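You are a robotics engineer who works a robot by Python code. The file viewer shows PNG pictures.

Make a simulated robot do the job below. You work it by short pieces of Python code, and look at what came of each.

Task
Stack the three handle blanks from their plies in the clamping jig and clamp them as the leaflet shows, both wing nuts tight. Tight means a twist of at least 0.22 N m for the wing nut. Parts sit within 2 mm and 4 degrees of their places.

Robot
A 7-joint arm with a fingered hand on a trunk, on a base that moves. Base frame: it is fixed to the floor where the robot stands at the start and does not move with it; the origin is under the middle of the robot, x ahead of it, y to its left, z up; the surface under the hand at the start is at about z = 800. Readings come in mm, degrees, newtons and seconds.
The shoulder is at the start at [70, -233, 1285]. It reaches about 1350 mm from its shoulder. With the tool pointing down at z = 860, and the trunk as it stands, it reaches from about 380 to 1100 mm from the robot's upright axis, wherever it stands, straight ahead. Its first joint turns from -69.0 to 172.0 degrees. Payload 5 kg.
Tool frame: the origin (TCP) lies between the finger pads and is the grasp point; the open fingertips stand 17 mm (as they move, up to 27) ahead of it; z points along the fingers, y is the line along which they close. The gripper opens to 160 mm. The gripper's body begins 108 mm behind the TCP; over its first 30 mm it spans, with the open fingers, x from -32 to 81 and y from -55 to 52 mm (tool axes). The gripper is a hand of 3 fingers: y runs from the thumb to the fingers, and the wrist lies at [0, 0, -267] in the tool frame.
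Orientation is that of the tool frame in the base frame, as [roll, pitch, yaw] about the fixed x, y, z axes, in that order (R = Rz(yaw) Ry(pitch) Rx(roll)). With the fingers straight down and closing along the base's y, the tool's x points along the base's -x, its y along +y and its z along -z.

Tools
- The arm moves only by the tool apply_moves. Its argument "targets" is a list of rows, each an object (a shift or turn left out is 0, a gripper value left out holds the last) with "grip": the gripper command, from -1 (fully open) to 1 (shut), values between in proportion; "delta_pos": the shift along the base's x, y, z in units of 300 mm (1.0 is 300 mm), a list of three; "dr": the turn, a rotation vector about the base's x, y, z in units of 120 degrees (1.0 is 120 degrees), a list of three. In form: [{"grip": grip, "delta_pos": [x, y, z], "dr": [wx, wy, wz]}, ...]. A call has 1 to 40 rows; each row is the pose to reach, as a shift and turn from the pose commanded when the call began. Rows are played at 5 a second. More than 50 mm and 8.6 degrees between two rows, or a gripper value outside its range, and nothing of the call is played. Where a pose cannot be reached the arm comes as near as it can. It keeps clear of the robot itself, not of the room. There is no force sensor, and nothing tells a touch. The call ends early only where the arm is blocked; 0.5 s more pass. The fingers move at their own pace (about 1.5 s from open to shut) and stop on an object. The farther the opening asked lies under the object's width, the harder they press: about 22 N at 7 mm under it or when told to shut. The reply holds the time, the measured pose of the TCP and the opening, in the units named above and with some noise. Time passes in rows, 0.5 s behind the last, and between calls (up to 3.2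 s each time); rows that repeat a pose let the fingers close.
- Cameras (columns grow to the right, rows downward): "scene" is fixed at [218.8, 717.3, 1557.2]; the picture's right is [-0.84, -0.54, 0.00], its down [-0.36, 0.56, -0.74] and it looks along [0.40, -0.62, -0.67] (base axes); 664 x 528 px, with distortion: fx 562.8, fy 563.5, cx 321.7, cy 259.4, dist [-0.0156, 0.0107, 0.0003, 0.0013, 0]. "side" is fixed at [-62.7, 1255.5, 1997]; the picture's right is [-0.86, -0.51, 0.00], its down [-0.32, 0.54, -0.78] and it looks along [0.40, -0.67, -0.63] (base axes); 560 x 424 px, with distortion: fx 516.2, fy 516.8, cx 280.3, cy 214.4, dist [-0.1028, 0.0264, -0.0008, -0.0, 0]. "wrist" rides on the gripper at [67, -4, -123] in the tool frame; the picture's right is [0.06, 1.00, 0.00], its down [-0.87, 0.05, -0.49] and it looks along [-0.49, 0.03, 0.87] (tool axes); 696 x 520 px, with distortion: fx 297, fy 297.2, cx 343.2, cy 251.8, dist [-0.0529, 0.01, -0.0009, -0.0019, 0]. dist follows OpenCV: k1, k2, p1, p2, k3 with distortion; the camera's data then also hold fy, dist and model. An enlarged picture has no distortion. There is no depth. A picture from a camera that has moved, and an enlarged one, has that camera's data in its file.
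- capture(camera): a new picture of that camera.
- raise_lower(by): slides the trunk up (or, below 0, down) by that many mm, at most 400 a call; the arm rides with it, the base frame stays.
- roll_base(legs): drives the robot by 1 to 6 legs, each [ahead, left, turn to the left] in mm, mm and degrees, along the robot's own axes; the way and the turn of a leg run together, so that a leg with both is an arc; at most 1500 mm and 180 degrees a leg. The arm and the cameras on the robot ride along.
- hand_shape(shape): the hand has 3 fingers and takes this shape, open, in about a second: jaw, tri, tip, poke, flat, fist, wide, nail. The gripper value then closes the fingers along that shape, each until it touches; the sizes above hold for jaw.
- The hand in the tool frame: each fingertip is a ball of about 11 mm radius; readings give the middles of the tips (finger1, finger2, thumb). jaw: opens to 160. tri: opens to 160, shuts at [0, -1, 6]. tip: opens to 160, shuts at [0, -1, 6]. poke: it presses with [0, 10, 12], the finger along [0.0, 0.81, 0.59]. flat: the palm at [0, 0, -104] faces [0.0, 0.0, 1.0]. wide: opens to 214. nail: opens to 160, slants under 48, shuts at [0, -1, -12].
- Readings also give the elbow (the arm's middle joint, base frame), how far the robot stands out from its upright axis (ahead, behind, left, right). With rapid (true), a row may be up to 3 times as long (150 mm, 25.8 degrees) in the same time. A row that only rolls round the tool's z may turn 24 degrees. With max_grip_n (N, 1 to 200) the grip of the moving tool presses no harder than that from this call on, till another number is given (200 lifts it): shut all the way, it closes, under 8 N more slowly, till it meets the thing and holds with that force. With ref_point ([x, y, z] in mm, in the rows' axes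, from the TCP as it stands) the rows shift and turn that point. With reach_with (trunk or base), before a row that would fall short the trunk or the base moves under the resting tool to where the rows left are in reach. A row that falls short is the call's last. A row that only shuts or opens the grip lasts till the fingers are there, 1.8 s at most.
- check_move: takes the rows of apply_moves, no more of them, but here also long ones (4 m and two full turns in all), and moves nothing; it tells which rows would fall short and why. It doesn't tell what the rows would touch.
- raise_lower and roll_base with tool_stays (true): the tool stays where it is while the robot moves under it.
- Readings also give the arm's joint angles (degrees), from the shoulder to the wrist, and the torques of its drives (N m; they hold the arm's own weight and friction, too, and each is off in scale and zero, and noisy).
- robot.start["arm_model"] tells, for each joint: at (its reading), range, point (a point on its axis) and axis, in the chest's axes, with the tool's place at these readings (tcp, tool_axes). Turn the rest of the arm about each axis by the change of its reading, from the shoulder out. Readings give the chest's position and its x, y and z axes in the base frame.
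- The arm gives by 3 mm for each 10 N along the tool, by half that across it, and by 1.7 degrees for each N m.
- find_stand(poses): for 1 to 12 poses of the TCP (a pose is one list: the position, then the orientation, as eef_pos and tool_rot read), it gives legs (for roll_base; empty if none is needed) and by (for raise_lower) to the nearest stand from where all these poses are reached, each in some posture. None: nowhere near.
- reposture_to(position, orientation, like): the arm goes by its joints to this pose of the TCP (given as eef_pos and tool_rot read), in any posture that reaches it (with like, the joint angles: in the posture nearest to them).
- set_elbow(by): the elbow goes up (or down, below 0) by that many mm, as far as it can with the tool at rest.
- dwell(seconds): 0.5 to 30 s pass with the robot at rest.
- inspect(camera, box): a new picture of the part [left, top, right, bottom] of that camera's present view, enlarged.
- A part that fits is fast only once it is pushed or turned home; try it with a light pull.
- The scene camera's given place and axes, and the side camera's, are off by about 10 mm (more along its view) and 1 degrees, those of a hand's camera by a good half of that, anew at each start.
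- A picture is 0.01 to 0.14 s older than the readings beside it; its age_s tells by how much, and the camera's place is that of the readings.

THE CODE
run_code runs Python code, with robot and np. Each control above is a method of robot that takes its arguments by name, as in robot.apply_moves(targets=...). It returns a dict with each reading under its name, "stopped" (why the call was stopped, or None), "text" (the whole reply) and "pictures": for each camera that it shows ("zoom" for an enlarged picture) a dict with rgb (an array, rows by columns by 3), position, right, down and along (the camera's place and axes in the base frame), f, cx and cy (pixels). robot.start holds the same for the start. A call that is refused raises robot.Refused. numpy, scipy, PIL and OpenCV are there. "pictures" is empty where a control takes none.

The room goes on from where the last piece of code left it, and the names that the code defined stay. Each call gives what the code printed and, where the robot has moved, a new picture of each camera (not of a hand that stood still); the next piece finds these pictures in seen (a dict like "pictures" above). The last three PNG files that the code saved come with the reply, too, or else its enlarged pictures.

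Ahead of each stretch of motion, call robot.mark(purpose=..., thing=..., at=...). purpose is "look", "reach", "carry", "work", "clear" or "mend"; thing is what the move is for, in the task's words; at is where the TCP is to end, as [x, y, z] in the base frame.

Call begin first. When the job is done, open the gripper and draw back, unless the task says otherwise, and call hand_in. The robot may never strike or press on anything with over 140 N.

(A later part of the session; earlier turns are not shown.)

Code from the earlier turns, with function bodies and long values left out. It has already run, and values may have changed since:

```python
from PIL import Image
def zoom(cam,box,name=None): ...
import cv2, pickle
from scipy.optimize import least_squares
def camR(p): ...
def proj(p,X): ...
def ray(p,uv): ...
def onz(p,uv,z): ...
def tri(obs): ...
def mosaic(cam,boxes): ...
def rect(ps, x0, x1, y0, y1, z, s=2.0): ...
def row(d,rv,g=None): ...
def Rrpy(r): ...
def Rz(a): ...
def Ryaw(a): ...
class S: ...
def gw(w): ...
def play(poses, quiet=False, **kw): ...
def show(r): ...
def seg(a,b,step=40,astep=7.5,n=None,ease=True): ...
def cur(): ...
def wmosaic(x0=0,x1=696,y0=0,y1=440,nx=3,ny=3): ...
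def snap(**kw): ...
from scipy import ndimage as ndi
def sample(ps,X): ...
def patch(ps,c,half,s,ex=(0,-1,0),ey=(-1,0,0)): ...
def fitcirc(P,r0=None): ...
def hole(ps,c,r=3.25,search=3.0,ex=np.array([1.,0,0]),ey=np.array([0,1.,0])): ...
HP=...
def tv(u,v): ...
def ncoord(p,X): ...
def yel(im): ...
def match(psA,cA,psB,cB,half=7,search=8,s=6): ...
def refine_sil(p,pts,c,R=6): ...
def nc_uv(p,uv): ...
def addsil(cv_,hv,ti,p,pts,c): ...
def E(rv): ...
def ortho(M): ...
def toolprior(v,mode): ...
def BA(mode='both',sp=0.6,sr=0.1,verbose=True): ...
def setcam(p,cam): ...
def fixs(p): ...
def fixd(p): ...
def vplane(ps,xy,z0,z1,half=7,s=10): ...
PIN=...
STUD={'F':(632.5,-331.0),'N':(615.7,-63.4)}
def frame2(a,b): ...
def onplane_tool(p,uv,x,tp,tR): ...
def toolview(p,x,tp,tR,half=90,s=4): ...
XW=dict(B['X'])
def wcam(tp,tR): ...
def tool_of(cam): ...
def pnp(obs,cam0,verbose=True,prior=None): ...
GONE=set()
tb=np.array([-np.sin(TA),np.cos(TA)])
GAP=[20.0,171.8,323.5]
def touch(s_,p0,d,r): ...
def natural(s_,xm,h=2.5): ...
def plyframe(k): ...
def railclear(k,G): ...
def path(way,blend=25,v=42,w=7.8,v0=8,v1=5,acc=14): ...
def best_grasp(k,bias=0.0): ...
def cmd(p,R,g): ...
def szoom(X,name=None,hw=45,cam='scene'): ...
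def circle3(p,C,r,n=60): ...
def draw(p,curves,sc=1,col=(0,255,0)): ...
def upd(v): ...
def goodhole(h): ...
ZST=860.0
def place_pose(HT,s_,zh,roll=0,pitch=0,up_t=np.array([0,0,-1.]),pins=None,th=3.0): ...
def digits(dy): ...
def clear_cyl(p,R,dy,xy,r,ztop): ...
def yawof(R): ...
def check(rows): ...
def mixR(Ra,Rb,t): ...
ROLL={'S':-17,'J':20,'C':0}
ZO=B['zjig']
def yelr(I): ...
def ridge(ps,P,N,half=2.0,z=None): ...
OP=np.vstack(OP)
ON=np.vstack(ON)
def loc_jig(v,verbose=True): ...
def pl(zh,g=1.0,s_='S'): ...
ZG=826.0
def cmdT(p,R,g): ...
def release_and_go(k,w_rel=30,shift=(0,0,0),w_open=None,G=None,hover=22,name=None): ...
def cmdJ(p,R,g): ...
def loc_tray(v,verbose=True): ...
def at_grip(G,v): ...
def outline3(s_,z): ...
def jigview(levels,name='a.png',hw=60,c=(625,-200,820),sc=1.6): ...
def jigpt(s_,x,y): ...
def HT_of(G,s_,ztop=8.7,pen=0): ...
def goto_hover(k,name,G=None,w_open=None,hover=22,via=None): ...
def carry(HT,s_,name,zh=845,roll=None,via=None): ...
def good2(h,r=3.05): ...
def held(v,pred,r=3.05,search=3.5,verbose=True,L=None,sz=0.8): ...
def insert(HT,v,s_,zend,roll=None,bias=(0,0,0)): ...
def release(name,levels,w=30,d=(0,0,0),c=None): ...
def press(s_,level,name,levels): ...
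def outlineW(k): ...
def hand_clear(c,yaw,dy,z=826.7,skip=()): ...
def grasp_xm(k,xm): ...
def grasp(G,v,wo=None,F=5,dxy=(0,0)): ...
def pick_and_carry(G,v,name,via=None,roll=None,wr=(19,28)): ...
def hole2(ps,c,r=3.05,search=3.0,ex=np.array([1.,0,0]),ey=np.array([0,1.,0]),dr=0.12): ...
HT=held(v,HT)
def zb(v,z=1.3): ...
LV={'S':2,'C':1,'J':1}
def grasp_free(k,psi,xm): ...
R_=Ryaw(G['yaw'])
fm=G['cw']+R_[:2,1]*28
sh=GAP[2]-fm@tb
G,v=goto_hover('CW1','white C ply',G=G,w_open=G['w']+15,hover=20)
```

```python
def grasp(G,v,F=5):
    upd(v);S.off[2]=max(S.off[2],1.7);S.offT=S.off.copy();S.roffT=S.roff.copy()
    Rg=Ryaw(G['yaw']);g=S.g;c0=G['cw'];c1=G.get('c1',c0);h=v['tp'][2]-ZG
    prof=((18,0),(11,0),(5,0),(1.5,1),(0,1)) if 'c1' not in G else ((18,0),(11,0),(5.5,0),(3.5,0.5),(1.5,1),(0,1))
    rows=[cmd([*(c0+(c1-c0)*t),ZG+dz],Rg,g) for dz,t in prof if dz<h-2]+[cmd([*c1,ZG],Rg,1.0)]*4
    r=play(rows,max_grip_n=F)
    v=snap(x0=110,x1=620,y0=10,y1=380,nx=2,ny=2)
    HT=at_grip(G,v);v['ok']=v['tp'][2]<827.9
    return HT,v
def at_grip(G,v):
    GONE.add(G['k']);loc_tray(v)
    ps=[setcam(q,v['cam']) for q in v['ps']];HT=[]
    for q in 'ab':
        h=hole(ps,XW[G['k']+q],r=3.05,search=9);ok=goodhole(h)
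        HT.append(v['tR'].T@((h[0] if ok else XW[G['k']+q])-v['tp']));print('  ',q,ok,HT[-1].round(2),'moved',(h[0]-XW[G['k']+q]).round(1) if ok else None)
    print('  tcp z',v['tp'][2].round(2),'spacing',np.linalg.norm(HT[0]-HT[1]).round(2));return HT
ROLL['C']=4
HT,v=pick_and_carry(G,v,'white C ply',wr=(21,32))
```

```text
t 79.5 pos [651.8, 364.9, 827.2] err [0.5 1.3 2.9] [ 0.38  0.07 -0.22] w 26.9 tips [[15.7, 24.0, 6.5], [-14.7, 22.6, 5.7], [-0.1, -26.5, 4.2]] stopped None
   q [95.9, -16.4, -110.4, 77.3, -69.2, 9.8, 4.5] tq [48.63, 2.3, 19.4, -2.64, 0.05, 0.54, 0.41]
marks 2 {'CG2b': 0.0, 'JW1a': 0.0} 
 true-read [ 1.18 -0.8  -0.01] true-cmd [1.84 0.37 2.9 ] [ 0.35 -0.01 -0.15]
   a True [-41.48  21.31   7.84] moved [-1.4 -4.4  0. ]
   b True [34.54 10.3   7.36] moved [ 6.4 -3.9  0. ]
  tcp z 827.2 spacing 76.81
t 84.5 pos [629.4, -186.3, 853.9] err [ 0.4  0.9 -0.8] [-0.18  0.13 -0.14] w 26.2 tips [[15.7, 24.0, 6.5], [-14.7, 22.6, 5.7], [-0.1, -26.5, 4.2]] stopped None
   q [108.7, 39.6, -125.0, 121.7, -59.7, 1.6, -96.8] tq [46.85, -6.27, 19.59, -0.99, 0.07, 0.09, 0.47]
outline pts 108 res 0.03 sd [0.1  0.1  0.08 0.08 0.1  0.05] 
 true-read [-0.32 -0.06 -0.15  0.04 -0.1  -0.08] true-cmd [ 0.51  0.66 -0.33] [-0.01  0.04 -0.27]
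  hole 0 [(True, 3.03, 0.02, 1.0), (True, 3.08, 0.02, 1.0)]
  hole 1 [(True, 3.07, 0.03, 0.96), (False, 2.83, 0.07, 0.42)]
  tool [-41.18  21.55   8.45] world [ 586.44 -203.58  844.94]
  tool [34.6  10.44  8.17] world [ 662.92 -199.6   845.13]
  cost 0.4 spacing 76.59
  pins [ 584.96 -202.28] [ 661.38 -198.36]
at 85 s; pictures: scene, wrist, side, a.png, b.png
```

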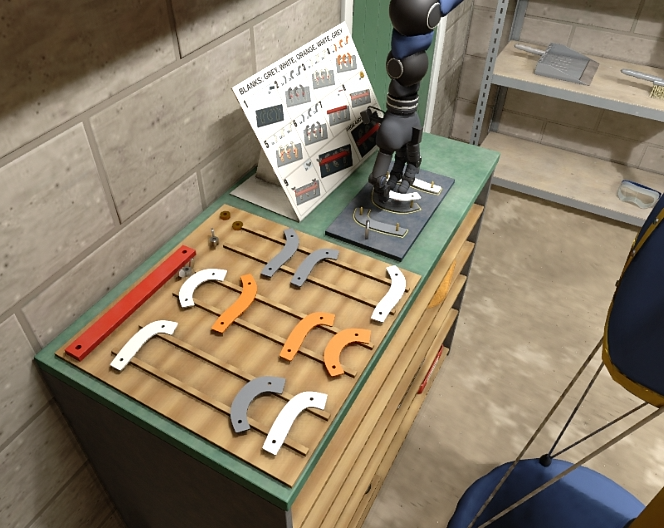

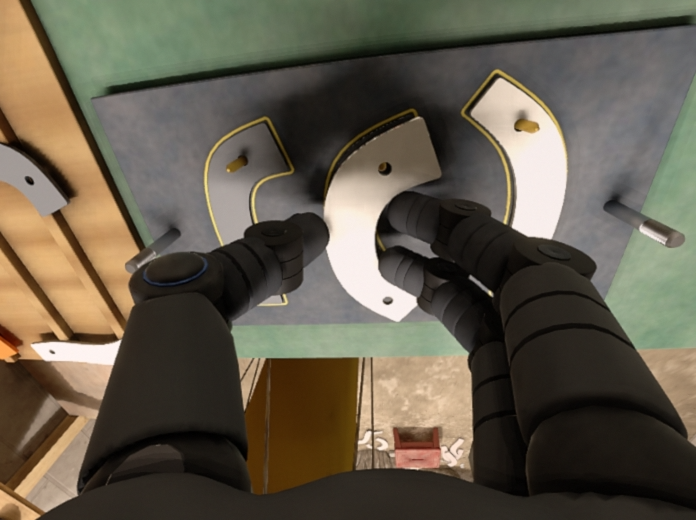

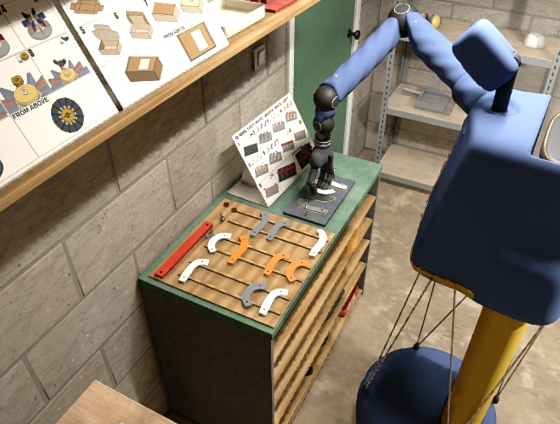

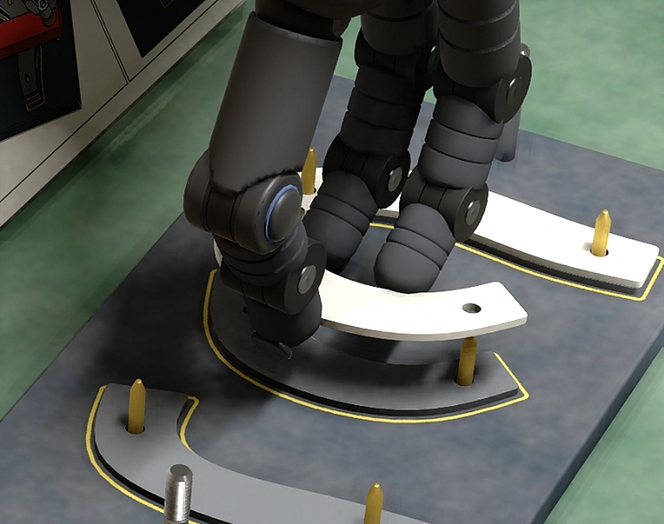

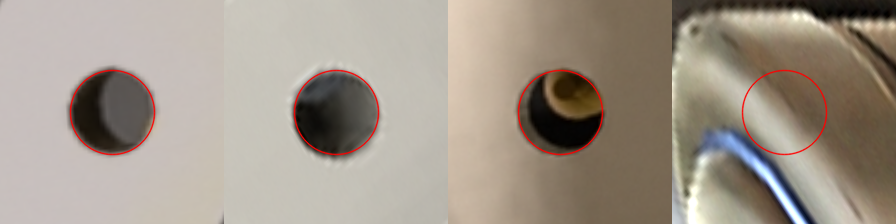

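```python
def zb(v,z=1.8): return (-0.4,-0.4,(v['tp']-v['cp'])[2]-z)
ROLL['C']=7
v=insert(HT,v,'C',830.5,bias=zb(v))
```

```text
t 86.2 pos [627.5, -186.1, 841.8] err [0.4 1.  1.5] [-0.11  0.03 -0.25] w 26.1 tips [[16.2, 21.8, 5.6], [-14.7, 22.6, 5.7], [-0.1, -26.5, 4.2]] stopped None
   q [107.0, 41.7, -124.8, 121.6, -57.3, 1.0, -98.9] tq [45.58, -5.01, 19.43, 0.72, 0.17, 0.51, 0.42]
outline pts 105 res 0.04 sd [0.1  0.08 0.09 0.07 0.1  0.06] 
 true-read [-0.78  0.15 -0.11 -0.03 -0.1  -0.01] true-cmd [-0.22  1.31  1.09] [-0.08 -0.15 -0.28]
  hole-pin [-1.12  0.05] top z 831.2
  hole-pin [-1.05  0.05] top z 831.4
at 86 s; pictures: scene, wrist, side, a.png, b.png
```

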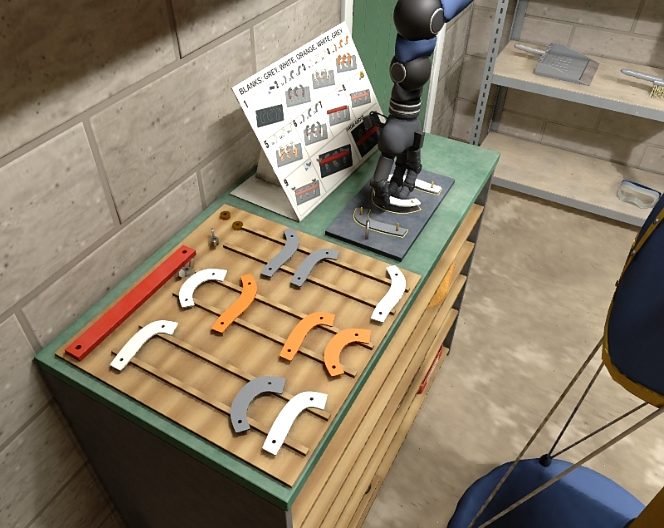

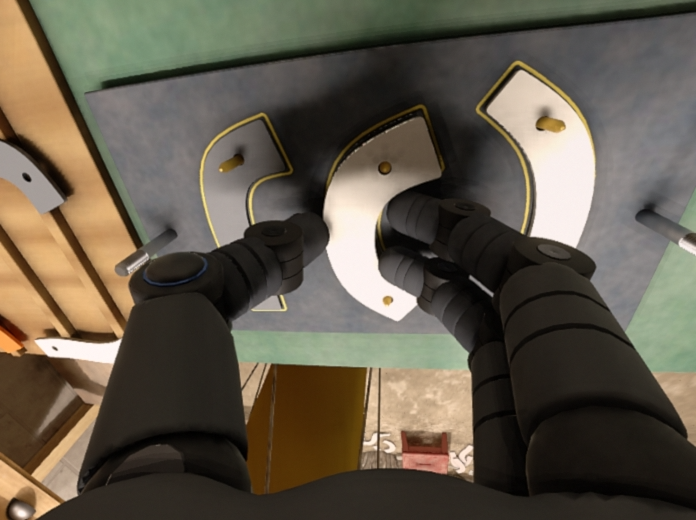

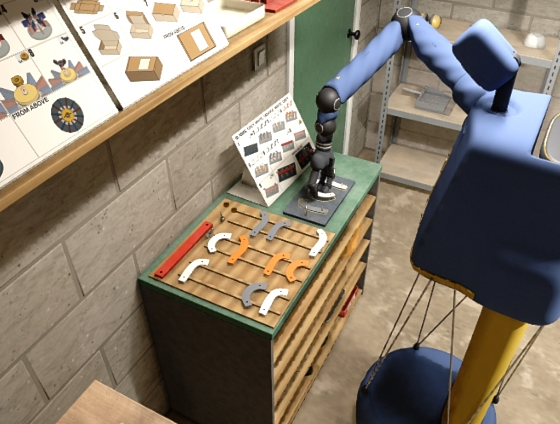

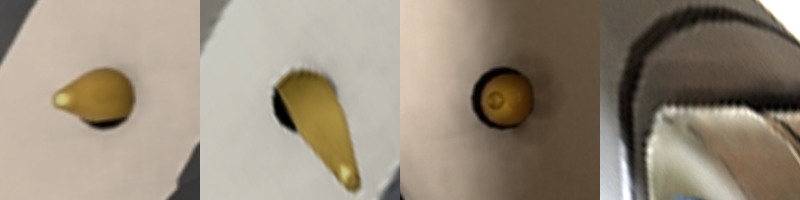

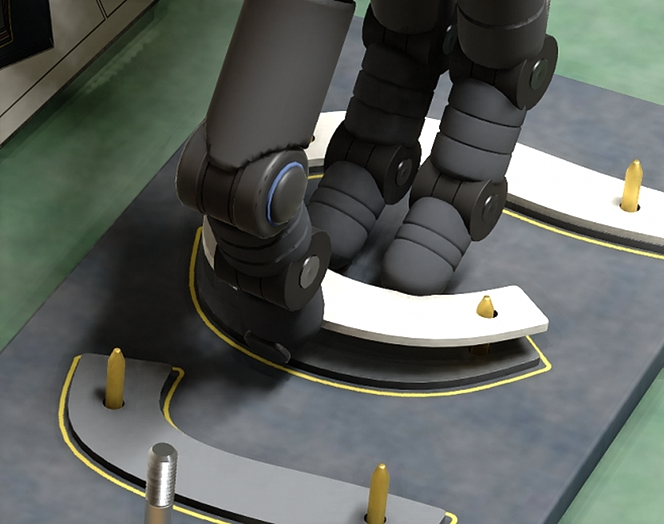

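```python
LV['C']=2
release('white C ply',LV,w=42)
```

```text
t 87.6 pos [627.9, -186.2, 841.4] err [0.8 0.9 1.1] [-0.11  0.03 -0.25] w 40.9 tips [[15.3, 32.0, 5.9], [-14.8, 31.5, 6.6], [0.4, -32.9, 4.6]] stopped None
   q [107.0, 41.7, -124.8, 121.5, -57.3, 1.0, -99.0] tq [45.74, -5.79, 20.44, 0.1, 0.39, 0.24, 0.51]
at 88 s; pictures: scene, wrist, side, a.png
```

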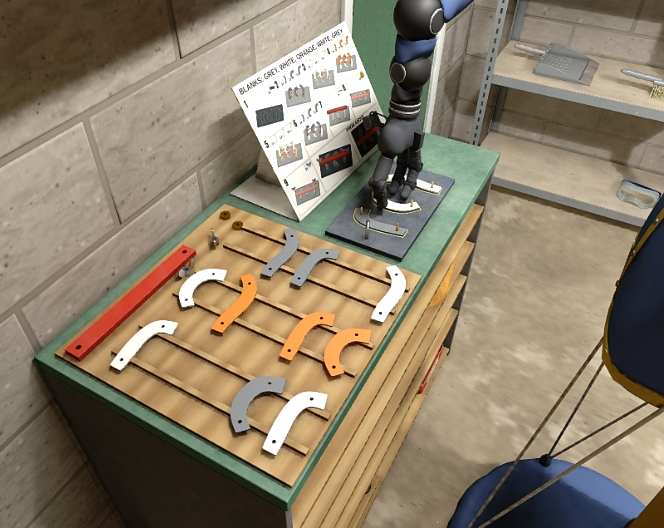

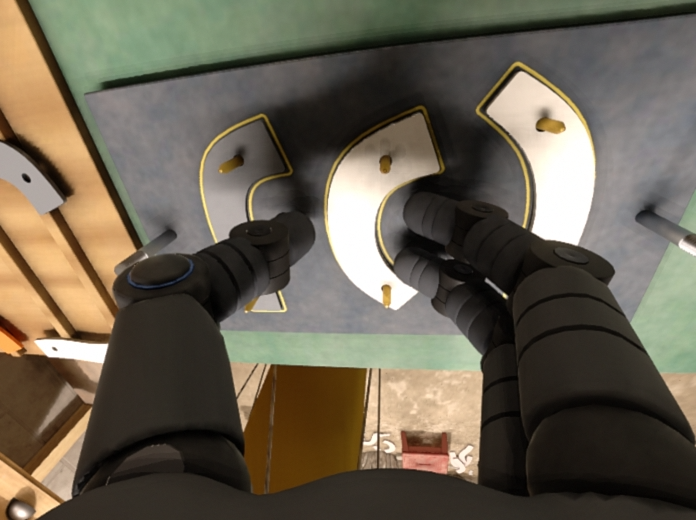

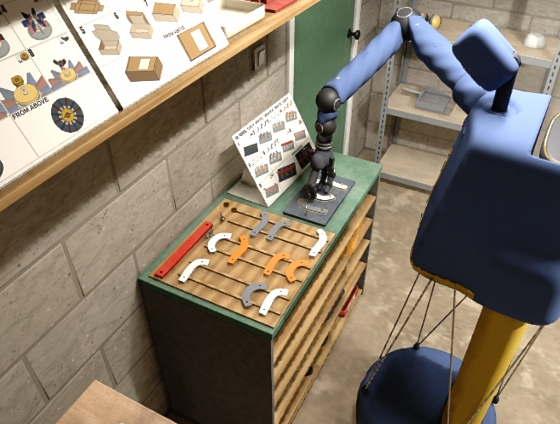

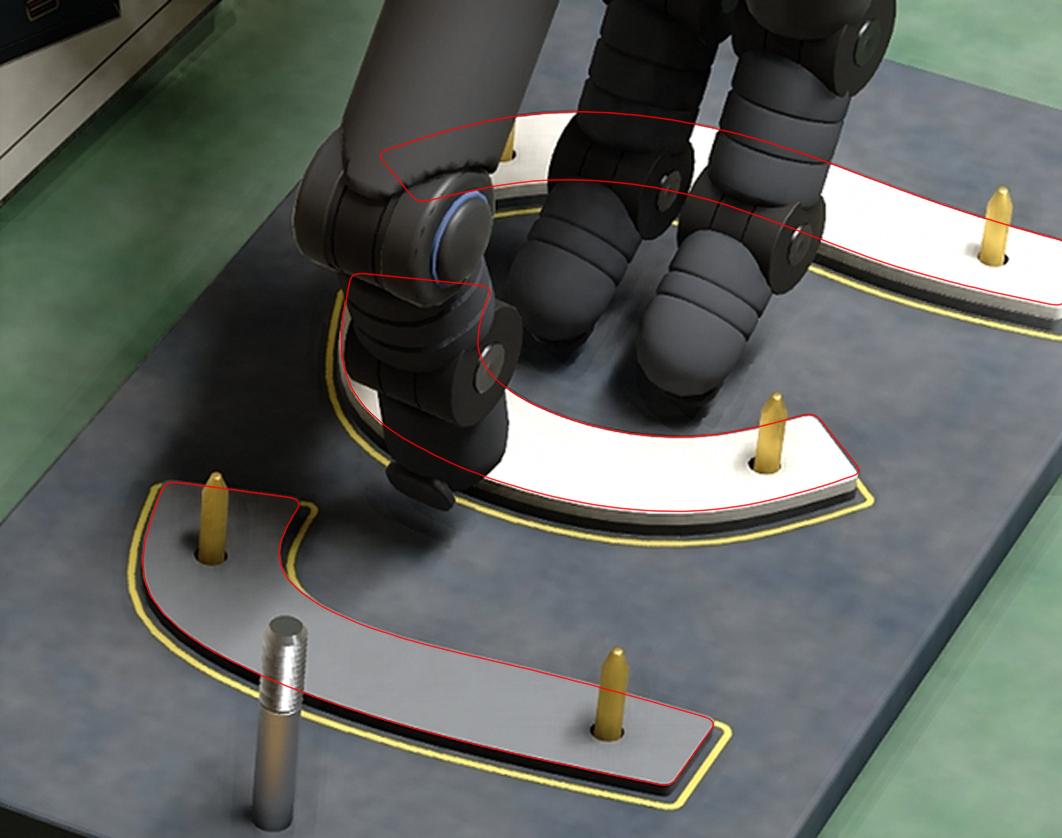

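```python
S.offJs['C']=(np.array([-0.1,1.1,0.6]),E([0,0.1,-0.25]));S.offJs['S']=(np.array([-1.4,2.2,0.8]),E([0.15,0.25,-0.1]));S.offJs['J']=(np.array([0.4,0.9,0.6]),E([0.1,0.4,0]))
OJ=dict(S.offJs)
def fetch(k,name,via=None,via2=None,G=None,w_open=None,wr=(19,28),roll=None):
    G,v=goto_hover(k,name,G=G,via=via,w_open=w_open,hover=20)
    if len(v['obs'])<2 or np.linalg.norm(v['tp'][:2]-G['cw'])>3: print('HOVER DOUBTFUL');return G,None,v
    S.offJs=dict(OJ)
    HT,v=pick_and_carry(G,v,name,via=via2 or via,wr=wr,roll=roll);return G,HT,v
ROLL['J']=15
G,HT,v=fetch('JW2','white J ply')
```

```text
t 92.3 pos [511.0, 357.6, 846.1] err [1.5 0.4 1.8] [-0.02  0.07  0.3 ] w 39.1 tips [[14.5, 30.0, 6.1], [-15.7, 29.8, 5.2], [0.3, -32.2, 4.8]] stopped None
   q [98.2, -16.8, -106.7, 94.8, -70.3, 6.1, 15.1] tq [46.56, 5.43, 21.8, -1.81, 0.15, 0.06, 0.45]
marks 3 {'CG2b': 0.02, 'JW2a': 0.03, 'JW2b': 0.04} 
 true-read [1.1  1.08 0.24] true-cmd [2.73 1.41 2.52] [-0.02  0.11  0.28]
  aim [510.8 358.2] is [512.2 358.6 846.8]
t 94.7 pos [509.7, 357.6, 825.6] err [1.7 0.8 2.1] [0.37 0.25 0.21] w 23.7 tips [[15.8, 21.7, 6.0], [-15.1, 20.8, 6.6], [0.2, -24.3, 4.2]] stopped None
   q [96.7, -16.9, -107.9, 94.4, -69.6, 4.7, 15.3] tq [44.56, 4.02, 18.97, -1.9, -0.12, -0.01, 0.45]
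marks 1 {'CG2b': 0.0} 
 true-read [1.49 0.07 0.6 ] true-cmd [2.33 0.88 3.07] [0.28 0.26 0.18]
   a True [-43.5   2.3   7.2] moved [ 0.5 -0.1  0. ]
   b True [43.36 14.99  6.74] moved [ 2.4 -0.1  0. ]
  tcp z 826.55 spacing 87.78
t 99.5 pos [616.9, -110.7, 856.1] err [-0.1  2.4  0.4] [0.01 0.35 0.13] w 23.5 tips [[15.8, 21.7, 6.0], [-14.6, 20.2, 6.0], [0.2, -22.7, 3.3]] stopped None
   q [105.9, 40.5, -122.4, 123.9, -50.5, 0.1, -105.4] tq [46.66, -4.82, 21.4, 0.41, 0.96, 0.28, 0.6]
outline pts 31 res 0.05 sd [0.2  0.12 0.27 0.1  0.09 0.08] 
 true-read [ 0.29 -0.58 -0.39 -0.03  0.01  0.02] true-cmd [-0.15  1.07  0.08] [0.07 0.38 0.13]
  hole 0 [(True, 3.01, 0.02, 1.0), (False, 3.14, 0.1, 0.85)]
  hole 1 [(False, 2.8, 0.07, 0.71), (True, 3.14, 0.09, 0.69)]
  tool [-43.12   1.75   7.65] world [ 574.17 -115.14  846.5 ]
  tool [43.46 16.68  6.57] world [ 661.68 -123.01  846.55]
  cost 1.2 spacing 87.86
  pins [ 574.38 -115.26] [ 662.04 -121.  ]
at 99 s; pictures: scene, wrist, side, a.png, b.png
```

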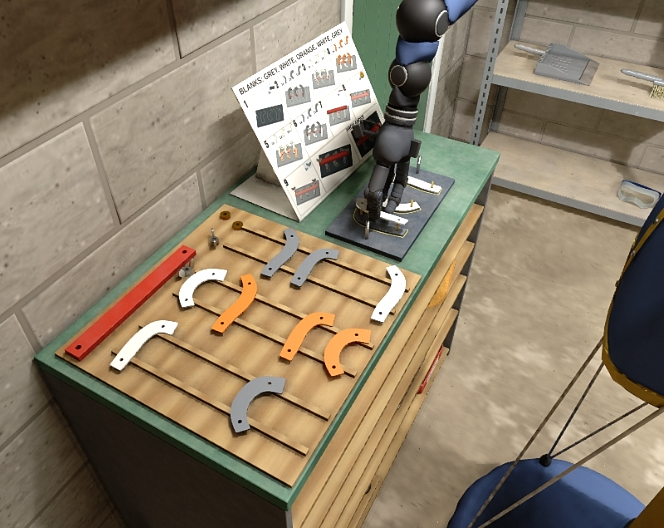

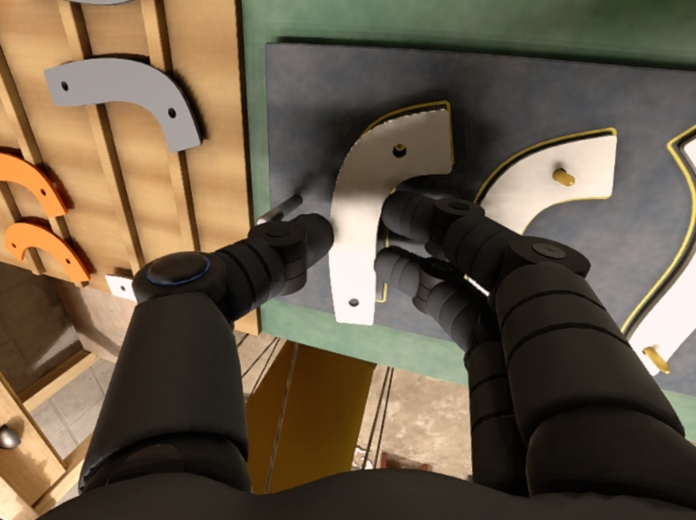

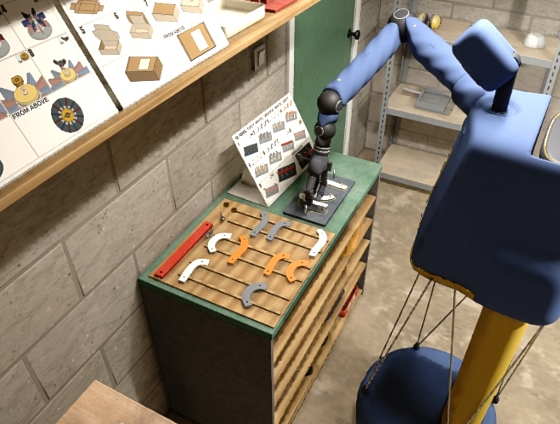

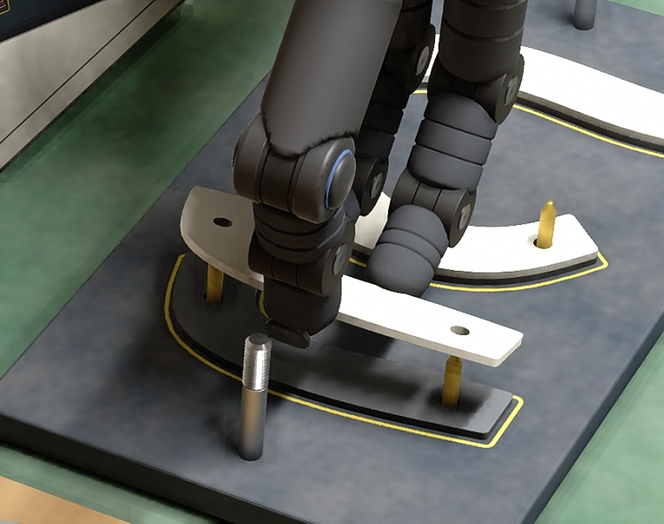

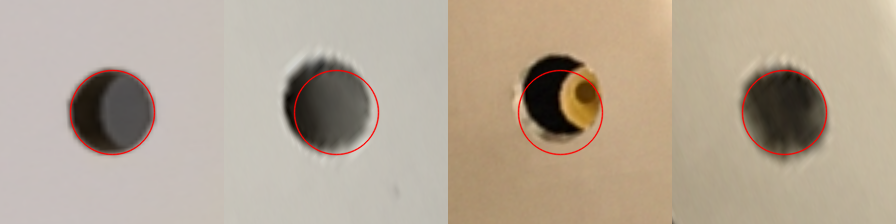

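```python
def good2(h,r=3.05): return h is not None and abs(h[1]-r)<0.38 and h[2]<0.135 and h[3]>0.52
def held(v,pred,r=3.05,search=3.5,verbose=True,L=None,sz=0.8,th=3.0):
    tp,tR=v['tp'],v['tR'];ps=[setcam(q,v['cam']) for q in v['ps']];ex,ey=tR[:,0],tR[:,1];rays=[]
    L=L or min((87.85,76.6,103.0),key=lambda l:abs(l-np.linalg.norm(pred[0]-pred[1])))
    for i,t in enumerate(pred):
        X=tp+tR@t;hw=hole2(ps,X,r,search,ex,ey);key=('sz',i)
        if key not in v: v[key]=szoom(X,hw=16)
        hs_=hole2([v[key]],hw[0] if good2(hw,r) else X,r,search+1,ex,ey)
        for C,h,sg in ((ps[0]['position'],hw,0.08),(v[key]['position'],hs_,0.15)):
            if good2(h,r): d=h[0]-C;rays.append((i,C,d/np.linalg.norm(d),sg,th/2 if (sg<0.1 and h[1]<r-0.17) else 0))
        if verbose: print('  hole',i,[None if h is None else (bool(good2(h,r)),round(float(h[1]),2),round(float(h[2]),2),round(float(h[3]),2)) for h in (hw,hs_)])
    def f(x):
        T=x.reshape(2,3);W=tp+T@tR.T
        return np.concatenate([np.cross(d,W[i]+dz*tR[:,2]-C)/sg for i,C,d,sg,dz in rays]+[((T-pred)/[3,3,sz]).ravel(),[(np.linalg.norm(T[0]-T[1])-L)/0.12]])
    o=least_squares(f,np.array(pred).ravel(),loss='soft_l1',f_scale=2);T=o.x.reshape(2,3)
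    if verbose:
        for t in T: print('  tool',t.round(2),'world',(tp+tR@t).round(2))
        print('  cost',round(o.cost,1),'spacing',np.linalg.norm(T[0]-T[1]).round(2))
    ims=[]
    for i,t in enumerate(T):
        for q in (ps,[v[('sz',i)]]):
            im=patch(q,tp+tR@t,8,14,ex,ey);im=np.clip(im*min(3,200/np.percentile(im,95)),0,255).astype(np.uint8).copy();cv2.circle(im,(112,112),int(r*14),(255,0,0),1,cv2.LINE_AA);ims.append(im)
    v['holeim']=np.hstack(ims);v['hcost']=o.cost;v['nrays']=len(rays)
    return [T[0],T[1]]
def loc_jig(v,verbose=True):
    tp,tR=toolprior(v,'both');cam=wcam(tp,tR);o=None
    for it in range(3):
        ps=[setcam(p,cam) for p in v['ps']];d=ridge(ps,OP,ON,half=2.0 if it==0 else 0.8);k=np.isfinite(d)
        X=np.c_[OP[k]+d[k,None]*ON[k],np.full(k.sum(),ZO)];dirs=(X-cam[1])@cam[0].T;hx=[];hd=[]
        for kk,Y in XW.items():
            if kk[0] not in 'JCS' or kk[:-1] in GONE or np.linalg.norm(Y-cam[1])>330: continue
            h=hole(ps,Y,r=3.05,search=2.5 if it==0 else 0)
            if h and 2.85<h[1]<3.3 and h[2]<0.09 and h[3]<22: hx.append(Y);hd.append(cam[0]@(h[0]-cam[1]))
        hx=np.array(hx).reshape(-1,3);hd=np.array(hd).reshape(-1,3)
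        def f(x):
            R=E(x[3:])@tR;c=wcam(tp+x[:3],R);D=dirs@c[0];Y=c[1]+D*((ZO-c[1][2])/D[:,2])[:,None]
            D2=hd@c[0];D2/=np.linalg.norm(D2,axis=1)[:,None]
            return np.r_[((Y[:,:2]-OP[k])*ON[k]).sum(1)/0.25,np.cross(D2,hx-c[1]).ravel()/0.15,x[:3]/0.6,x[3:]/0.1]
        o=least_squares(f,np.zeros(6),loss='soft_l1',f_scale=1.0);o=least_squares(f,o.x,loss='cauchy',f_scale=1.5);cam=wcam(tp+o.x[:3],E(o.x[3:])@tR)
    v['cam']=cam;v['tp'],v['tR']=tool_of(cam)
    if verbose: print('outline pts',k.sum(),'holes',len(hx),'res',(np.median(np.abs(f(o.x)[:-6]))*0.25).round(2),'sd',np.sqrt(np.diag(np.linalg.inv(o.jac.T@o.jac)))[:3].round(2),'true-read',o.x.round(2),'true-cmd',(v['tp']-v['cp']).round(2))
loc_jig(v);HT=held(v,HT);Image.fromarray(v['holeim']).save('c.png')
if v['hcost']<8: v=insert(HT,v,'J',831.8,bias=zb(v,1.7))
```

```text
outline pts 30 holes 2 res 0.05 sd [0.09 0.1  0.09] true-read [ 0.39 -0.65 -0.26  0.02  0.01 -0.03] true-cmd [-0.04  1.01  0.21]
  hole 0 [(True, 3.01, 0.02, 1.0), (True, 3.14, 0.08, 0.79)]
  hole 1 [(True, 2.78, 0.07, 0.77), (True, 3.13, 0.11, 0.79)]
  tool [-43.52   1.8    8.1 ] world [ 573.89 -115.12  846.17]
  tool [43.28 15.74  6.39] world [ 661.52 -122.26  847.08]
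  cost 3.1 spacing 87.93
t 101.1 pos [617.5, -111.8, 841.2] err [0.4 1.6 0.4] [-0.16  0.35 -0.08] w 23.3 tips [[15.8, 21.7, 6.0], [-14.6, 20.2, 6.0], [0.2, -22.7, 3.3]] stopped None
   q [104.6, 39.9, -122.7, 122.8, -50.3, 0.0, -106.7] tq [46.28, -5.27, 20.95, 0.95, 1.55, 0.25, 0.41]
outline pts 20 holes 1 res 0.04 sd [0.14 0.12 0.3 ] true-read [ 0.35  0.57  0.35  0.08 -0.02  0.04] true-cmd [0.74 2.27 1.03]
  hole-pin [0.33 0.55] top z 832.5
  hole-pin [0.39 0.33] top z 832.7
at 101 s; pictures: scene, wrist, side, c.png, a.png, b.png
```

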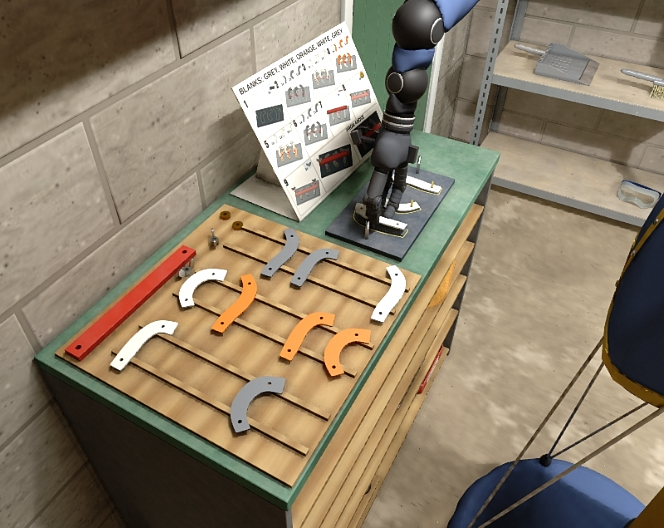

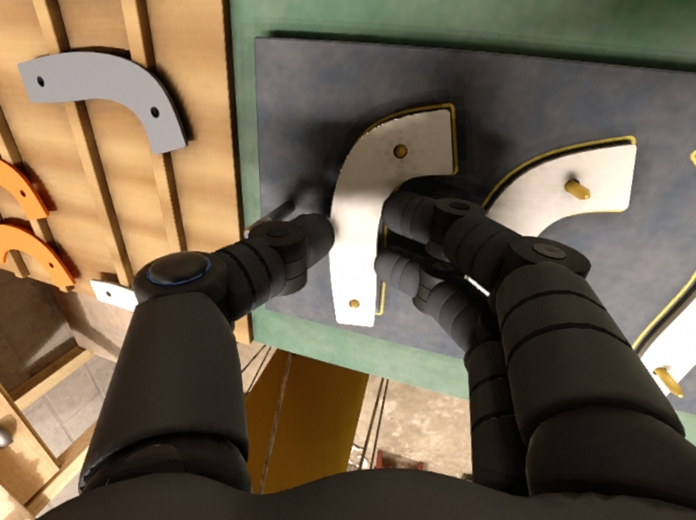

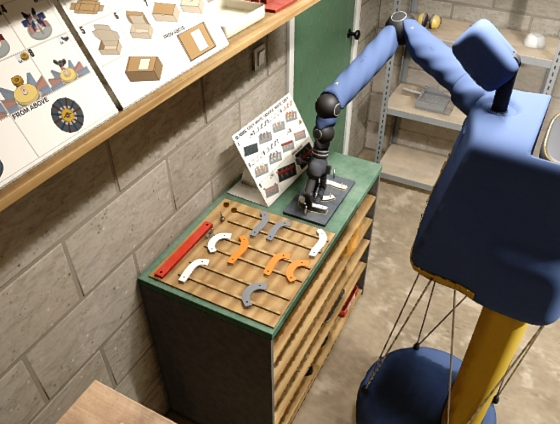

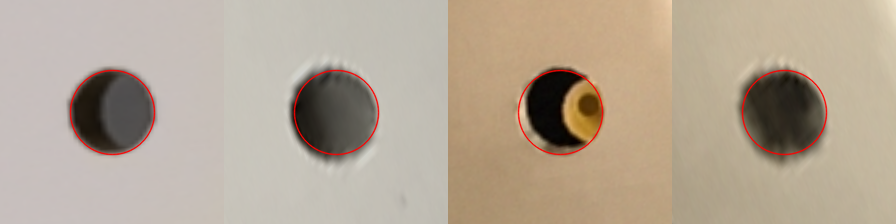

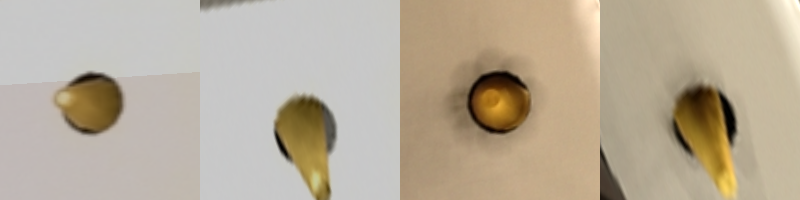

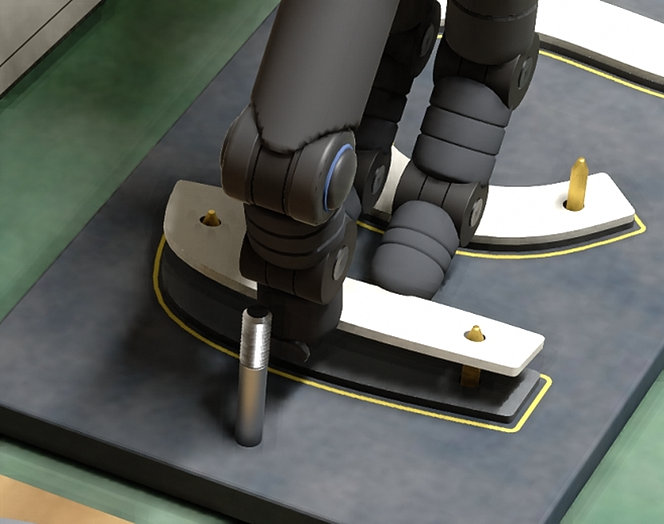

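```python
print([clear_cyl(v['tp'],v['tR'],dy,np.array(STUD['N']),3.8,ZST) for dy in (44,51,53)])
LV['J']=2
release('white J ply',LV,w=30)
```

```text
[(4.1, 'tm'), (2.3, 'tm'), (1.5, 't')]
t 102.5 pos [617.2, -112.1, 842.4] err [0.1 1.3 1.6] [-0.15  0.25 -0.08] w 30.0 tips [[14.7, 25.0, 6.1], [-14.6, 24.7, 6.2], [-0.3, -27.6, 3.7]] stopped None
   q [104.6, 39.9, -122.7, 122.9, -50.2, -0.1, -106.7] tq [46.21, -4.06, 19.81, 0.93, 0.91, 0.1, 0.34]
at 103 s; pictures: scene, wrist, side, a.png
```

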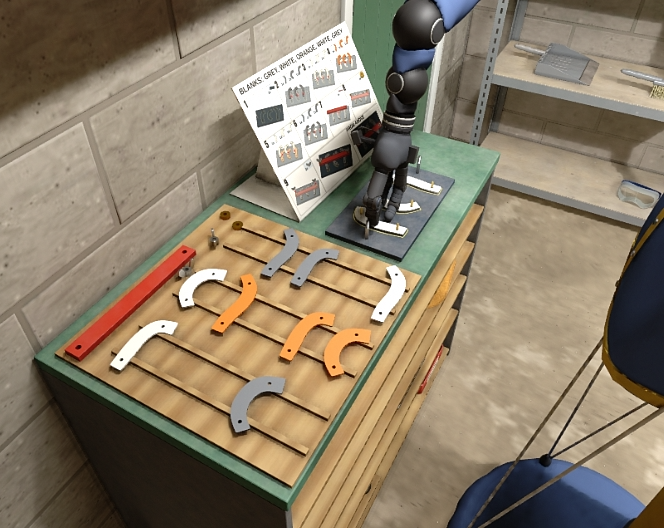

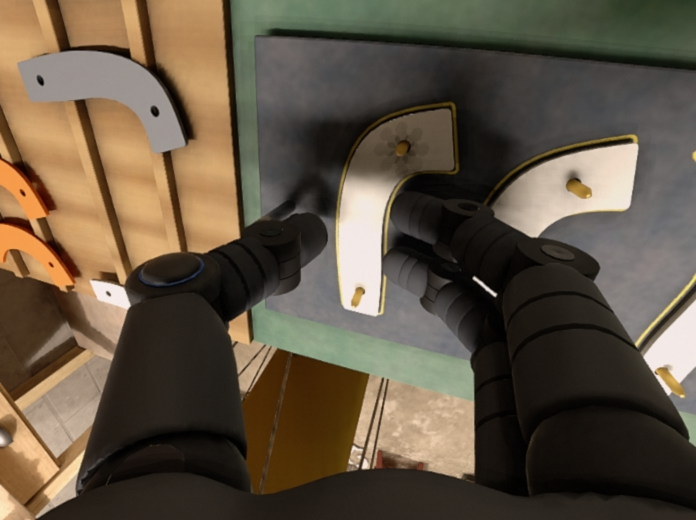

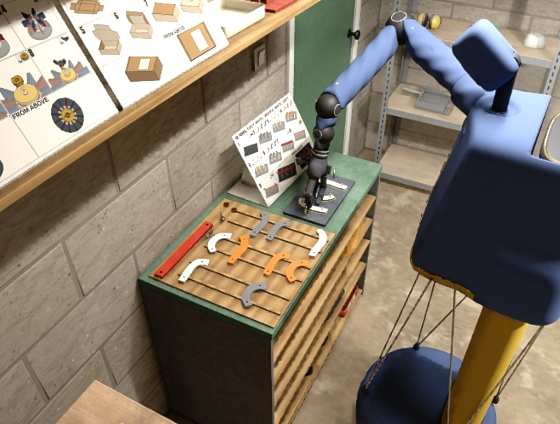

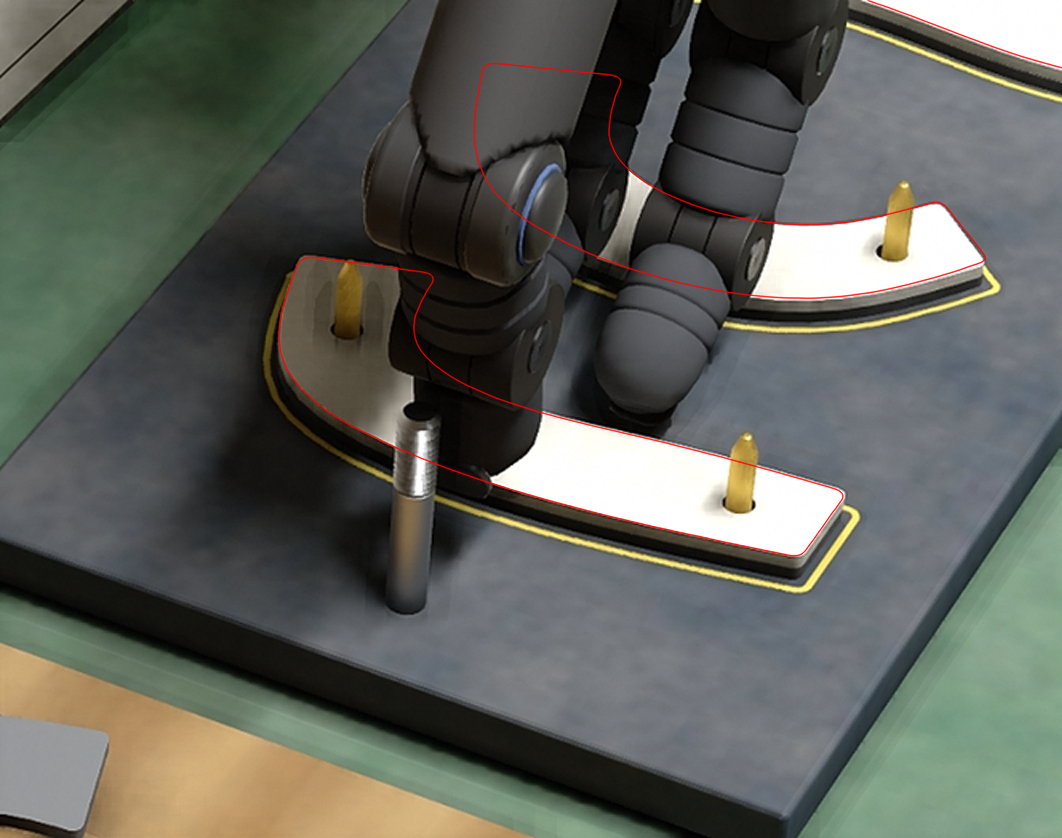

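```python
def remeasure():
    for k in HP:
        if k in GONE: continue
        o=[]
        for q in 'ab':
            X=XW[k+q];h=hole([szoom(X,hw=14)],X,r=3.05,search=4)
            if goodhole(h):
                d=h[0]-X;o.append(d[:2].round(1))
                if np.linalg.norm(d)>0.25: XW[k+q]=h[0]
            else: o.append(None)
        print(k,o)
remeasure()
G,HT,v=fetch('JO','orange J ply')
```

```text
JW1 [array([-0.1, -0. ]), array([-0.2,  0. ])]
CG2 [array([-0.1, -0.1]), array([-0.1, -0. ])]
CW2 [array([-0.1, -0. ]), array([-0.1, -0. ])]
SO [array([-0.1, -0. ]), array([-0.1, -0. ])]
JO [array([-0.3, -0.1]), array([-0.2, -0. ])]
CO [array([-0.1, -0.1]), array([-0.1,  0.1])]
SG1 [array([-0.1, -0. ]), array([-0.2,  0.1])]
JG2 [array([-0.2,  0. ]), array([-0.1,  0. ])]
SW2 [array([-0.1,  0. ]), array([-0.1,  0.1])]
t 106.3 pos [584.0, 209.5, 844.3] err [-0.1  0.8  0.8] [0.28 0.13 0.05] w 38.6 tips [[15.0, 29.7, 6.1], [-15.9, 29.8, 7.3], [0.1, -31.7, 4.8]] stopped None
   q [98.9, -1.0, -109.4, 104.5, -68.6, 3.5, 11.3] tq [51.24, 4.24, 21.97, -0.67, 0.1, -0.02, 0.39]
marks 4 {'CG2b': 0.05, 'COb': 0.04, 'JOa': 0.08, 'JOb': 0.07} 
 true-read [1.01 0.01 0.34] true-cmd [0.18 0.75 1.62] [0.32 0.2  0.06]
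  aim [586.9 210.1] is [584.3 209.5 845.1]
t 108.8 pos [586.3, 210.5, 826.6] err [-0.4  1.1  2.3] [ 0.43  0.01 -0.17] w 21.6 tips [[14.7, 21.3, 5.9], [-13.9, 22.4, 6.9], [0.4, -21.9, 5.8]] stopped None
   q [97.7, -1.6, -110.5, 103.2, -68.2, 2.5, 10.6] tq [49.5, 3.56, 21.59, -0.53, -0.08, 0.5, 0.35]
marks 2 {'CG2b': 0.0, 'COb': 0.0} 
 true-read [ 1.16  0.48 -0.43] true-cmd [1.51 1.93 2.73] [ 0.43 -0.06 -0.24]
   a True [-45.01   5.82   7.48] moved [ 1.  -0.6  0. ]
   b True [42.52 13.97  7.29] moved [ 3.2 -0.9  0. ]
  tcp z 827.03 spacing 87.91
t 112.8 pos [618.6, -110.1, 858.4] err [-0.   1.9  2. ] [-0.15  0.25  0.07] w 21.6 tips [[14.7, 21.3, 5.9], [-13.9, 22.4, 6.9], [0.4, -21.9, 5.8]] stopped None
   q [105.4, 40.3, -121.5, 123.7, -51.4, -0.2, -102.2] tq [46.37, -4.75, 20.91, 0.38, 0.92, 0.02, 0.5]
outline pts 35 holes 2 res 0.05 sd [0.09 0.09 0.09] true-read [-0.24  0.1  -0.52  0.01  0.03  0.07] true-cmd [0.54 2.06 1.42]
  hole 0 [(True, 3.05, 0.03, 1.0), (True, 3.13, 0.05, 0.94)]
  hole 1 [(True, 2.81, 0.07, 0.79), (True, 3.08, 0.1, 0.79)]
  tool [-44.96   5.72   8.1 ] world [ 574.53 -114.58  847.5 ]
  tool [42.55 14.13  7.72] world [ 662.25 -120.49  847.82]
  cost 2.8 spacing 87.92
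  pins [ 574.38 -115.26] [ 662.04 -121.  ]
at 113 s; pictures: scene, wrist, side, a.png, b.png
```

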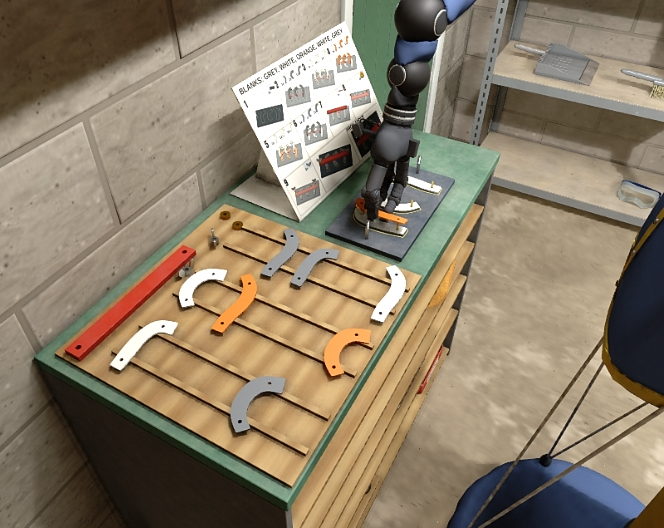

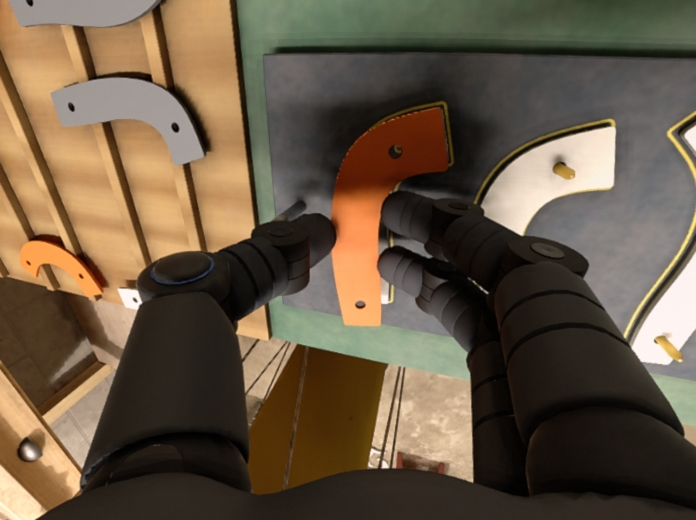

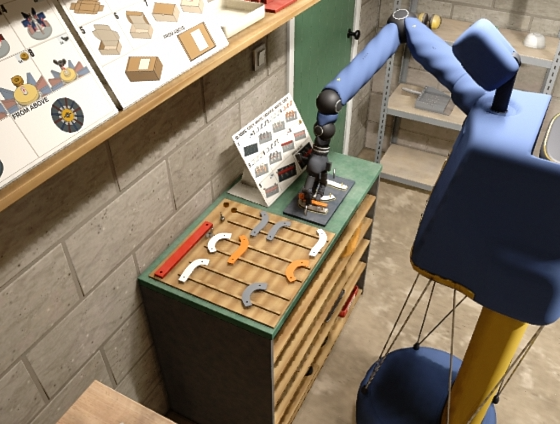

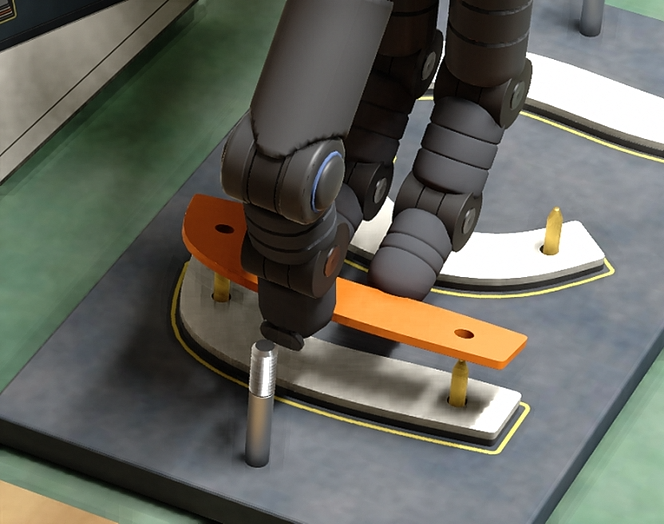

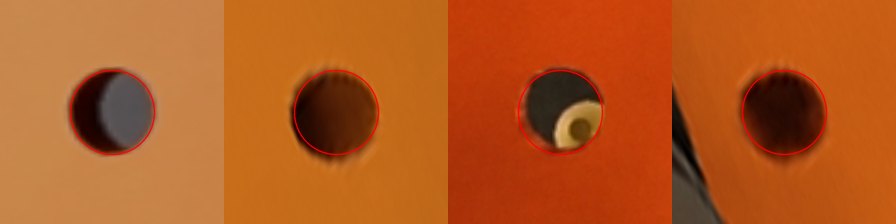

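```python
FIN={'J':[np.array([0.51,1.14,2.07]),np.array([0.74,2.27,1.03])],'S':[np.array([-1.6,2.48,0.41]),np.array([-0.89,2.23,2.22])],'C':[np.array([-0.49,2.28,1.54]),np.array([-0.22,1.31,1.09])]}
def put(HT,v,s_,zend,name,w,roll=None):
    off=v['tp']-v['cp'];est=0.5*off+0.5*np.mean(FIN[s_],0);est[2]=0.2*off[2]+0.8*1.45
    w0=S.last['width']
    v=insert(HT,v,s_,zend,roll=roll,bias=off-est);FIN[s_].append(v['tp']-v['cp'])
    ps=[setcam(q,v['cam']) for q in v['ps']];ok=abs(S.last['width']-w0)<2.5
    for i,t in enumerate(HT):
        X=v['tp']+v['tR']@t;im=patch(ps,X,1.5,6,v['tR'][:,0],v['tR'][:,1]).reshape(-1,3)
        br=((im[:,0]>1.5*im[:,2])&(im[:,1]>0.58*im[:,0])&(im[:,1]<0.92*im[:,0])).mean();print('  brass share',round(br,2))
        ok&=br>0.6 and np.linalg.norm(X[:2]-PIN[s_+'ab'[i]])<1.6
    Image.open('a.png').save('c.png')
    if ok: LV[s_]+=1;release(name,LV,w=w)
    else: print('NOT RELEASED')
    return v
v=put(HT,v,'J',831.6,'orange J ply',30)
```

```text
t 114.4 pos [619.3, -111.1, 841.5] err [ 0.9  1.7 -0.3] [-0.02  0.57  0.07] w 21.6 tips [[14.7, 21.3, 5.9], [-13.9, 22.4, 6.9], [0.4, -21.9, 5.8]] stopped None
   q [103.9, 40.5, -121.8, 123.0, -50.5, -0.9, -103.3] tq [46.27, -2.89, 20.95, 0.56, 0.96, 0.06, 0.35]
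outline pts 22 holes 1 res 0.03 sd [0.14 0.1  0.26] true-read [-0.27  0.01  0.36  0.02 -0.   -0.02] true-cmd [0.75 1.98 0.84]
  hole-pin [ 0.07 -0.2 ] top z 832.6
  hole-pin [ 0.12 -0.3 ] top z 832.2
  brass share 0.0
  brass share 0.3
NOT RELEASED
at 114 s; pictures: scene, wrist, side, a.png, b.png, c.png
```

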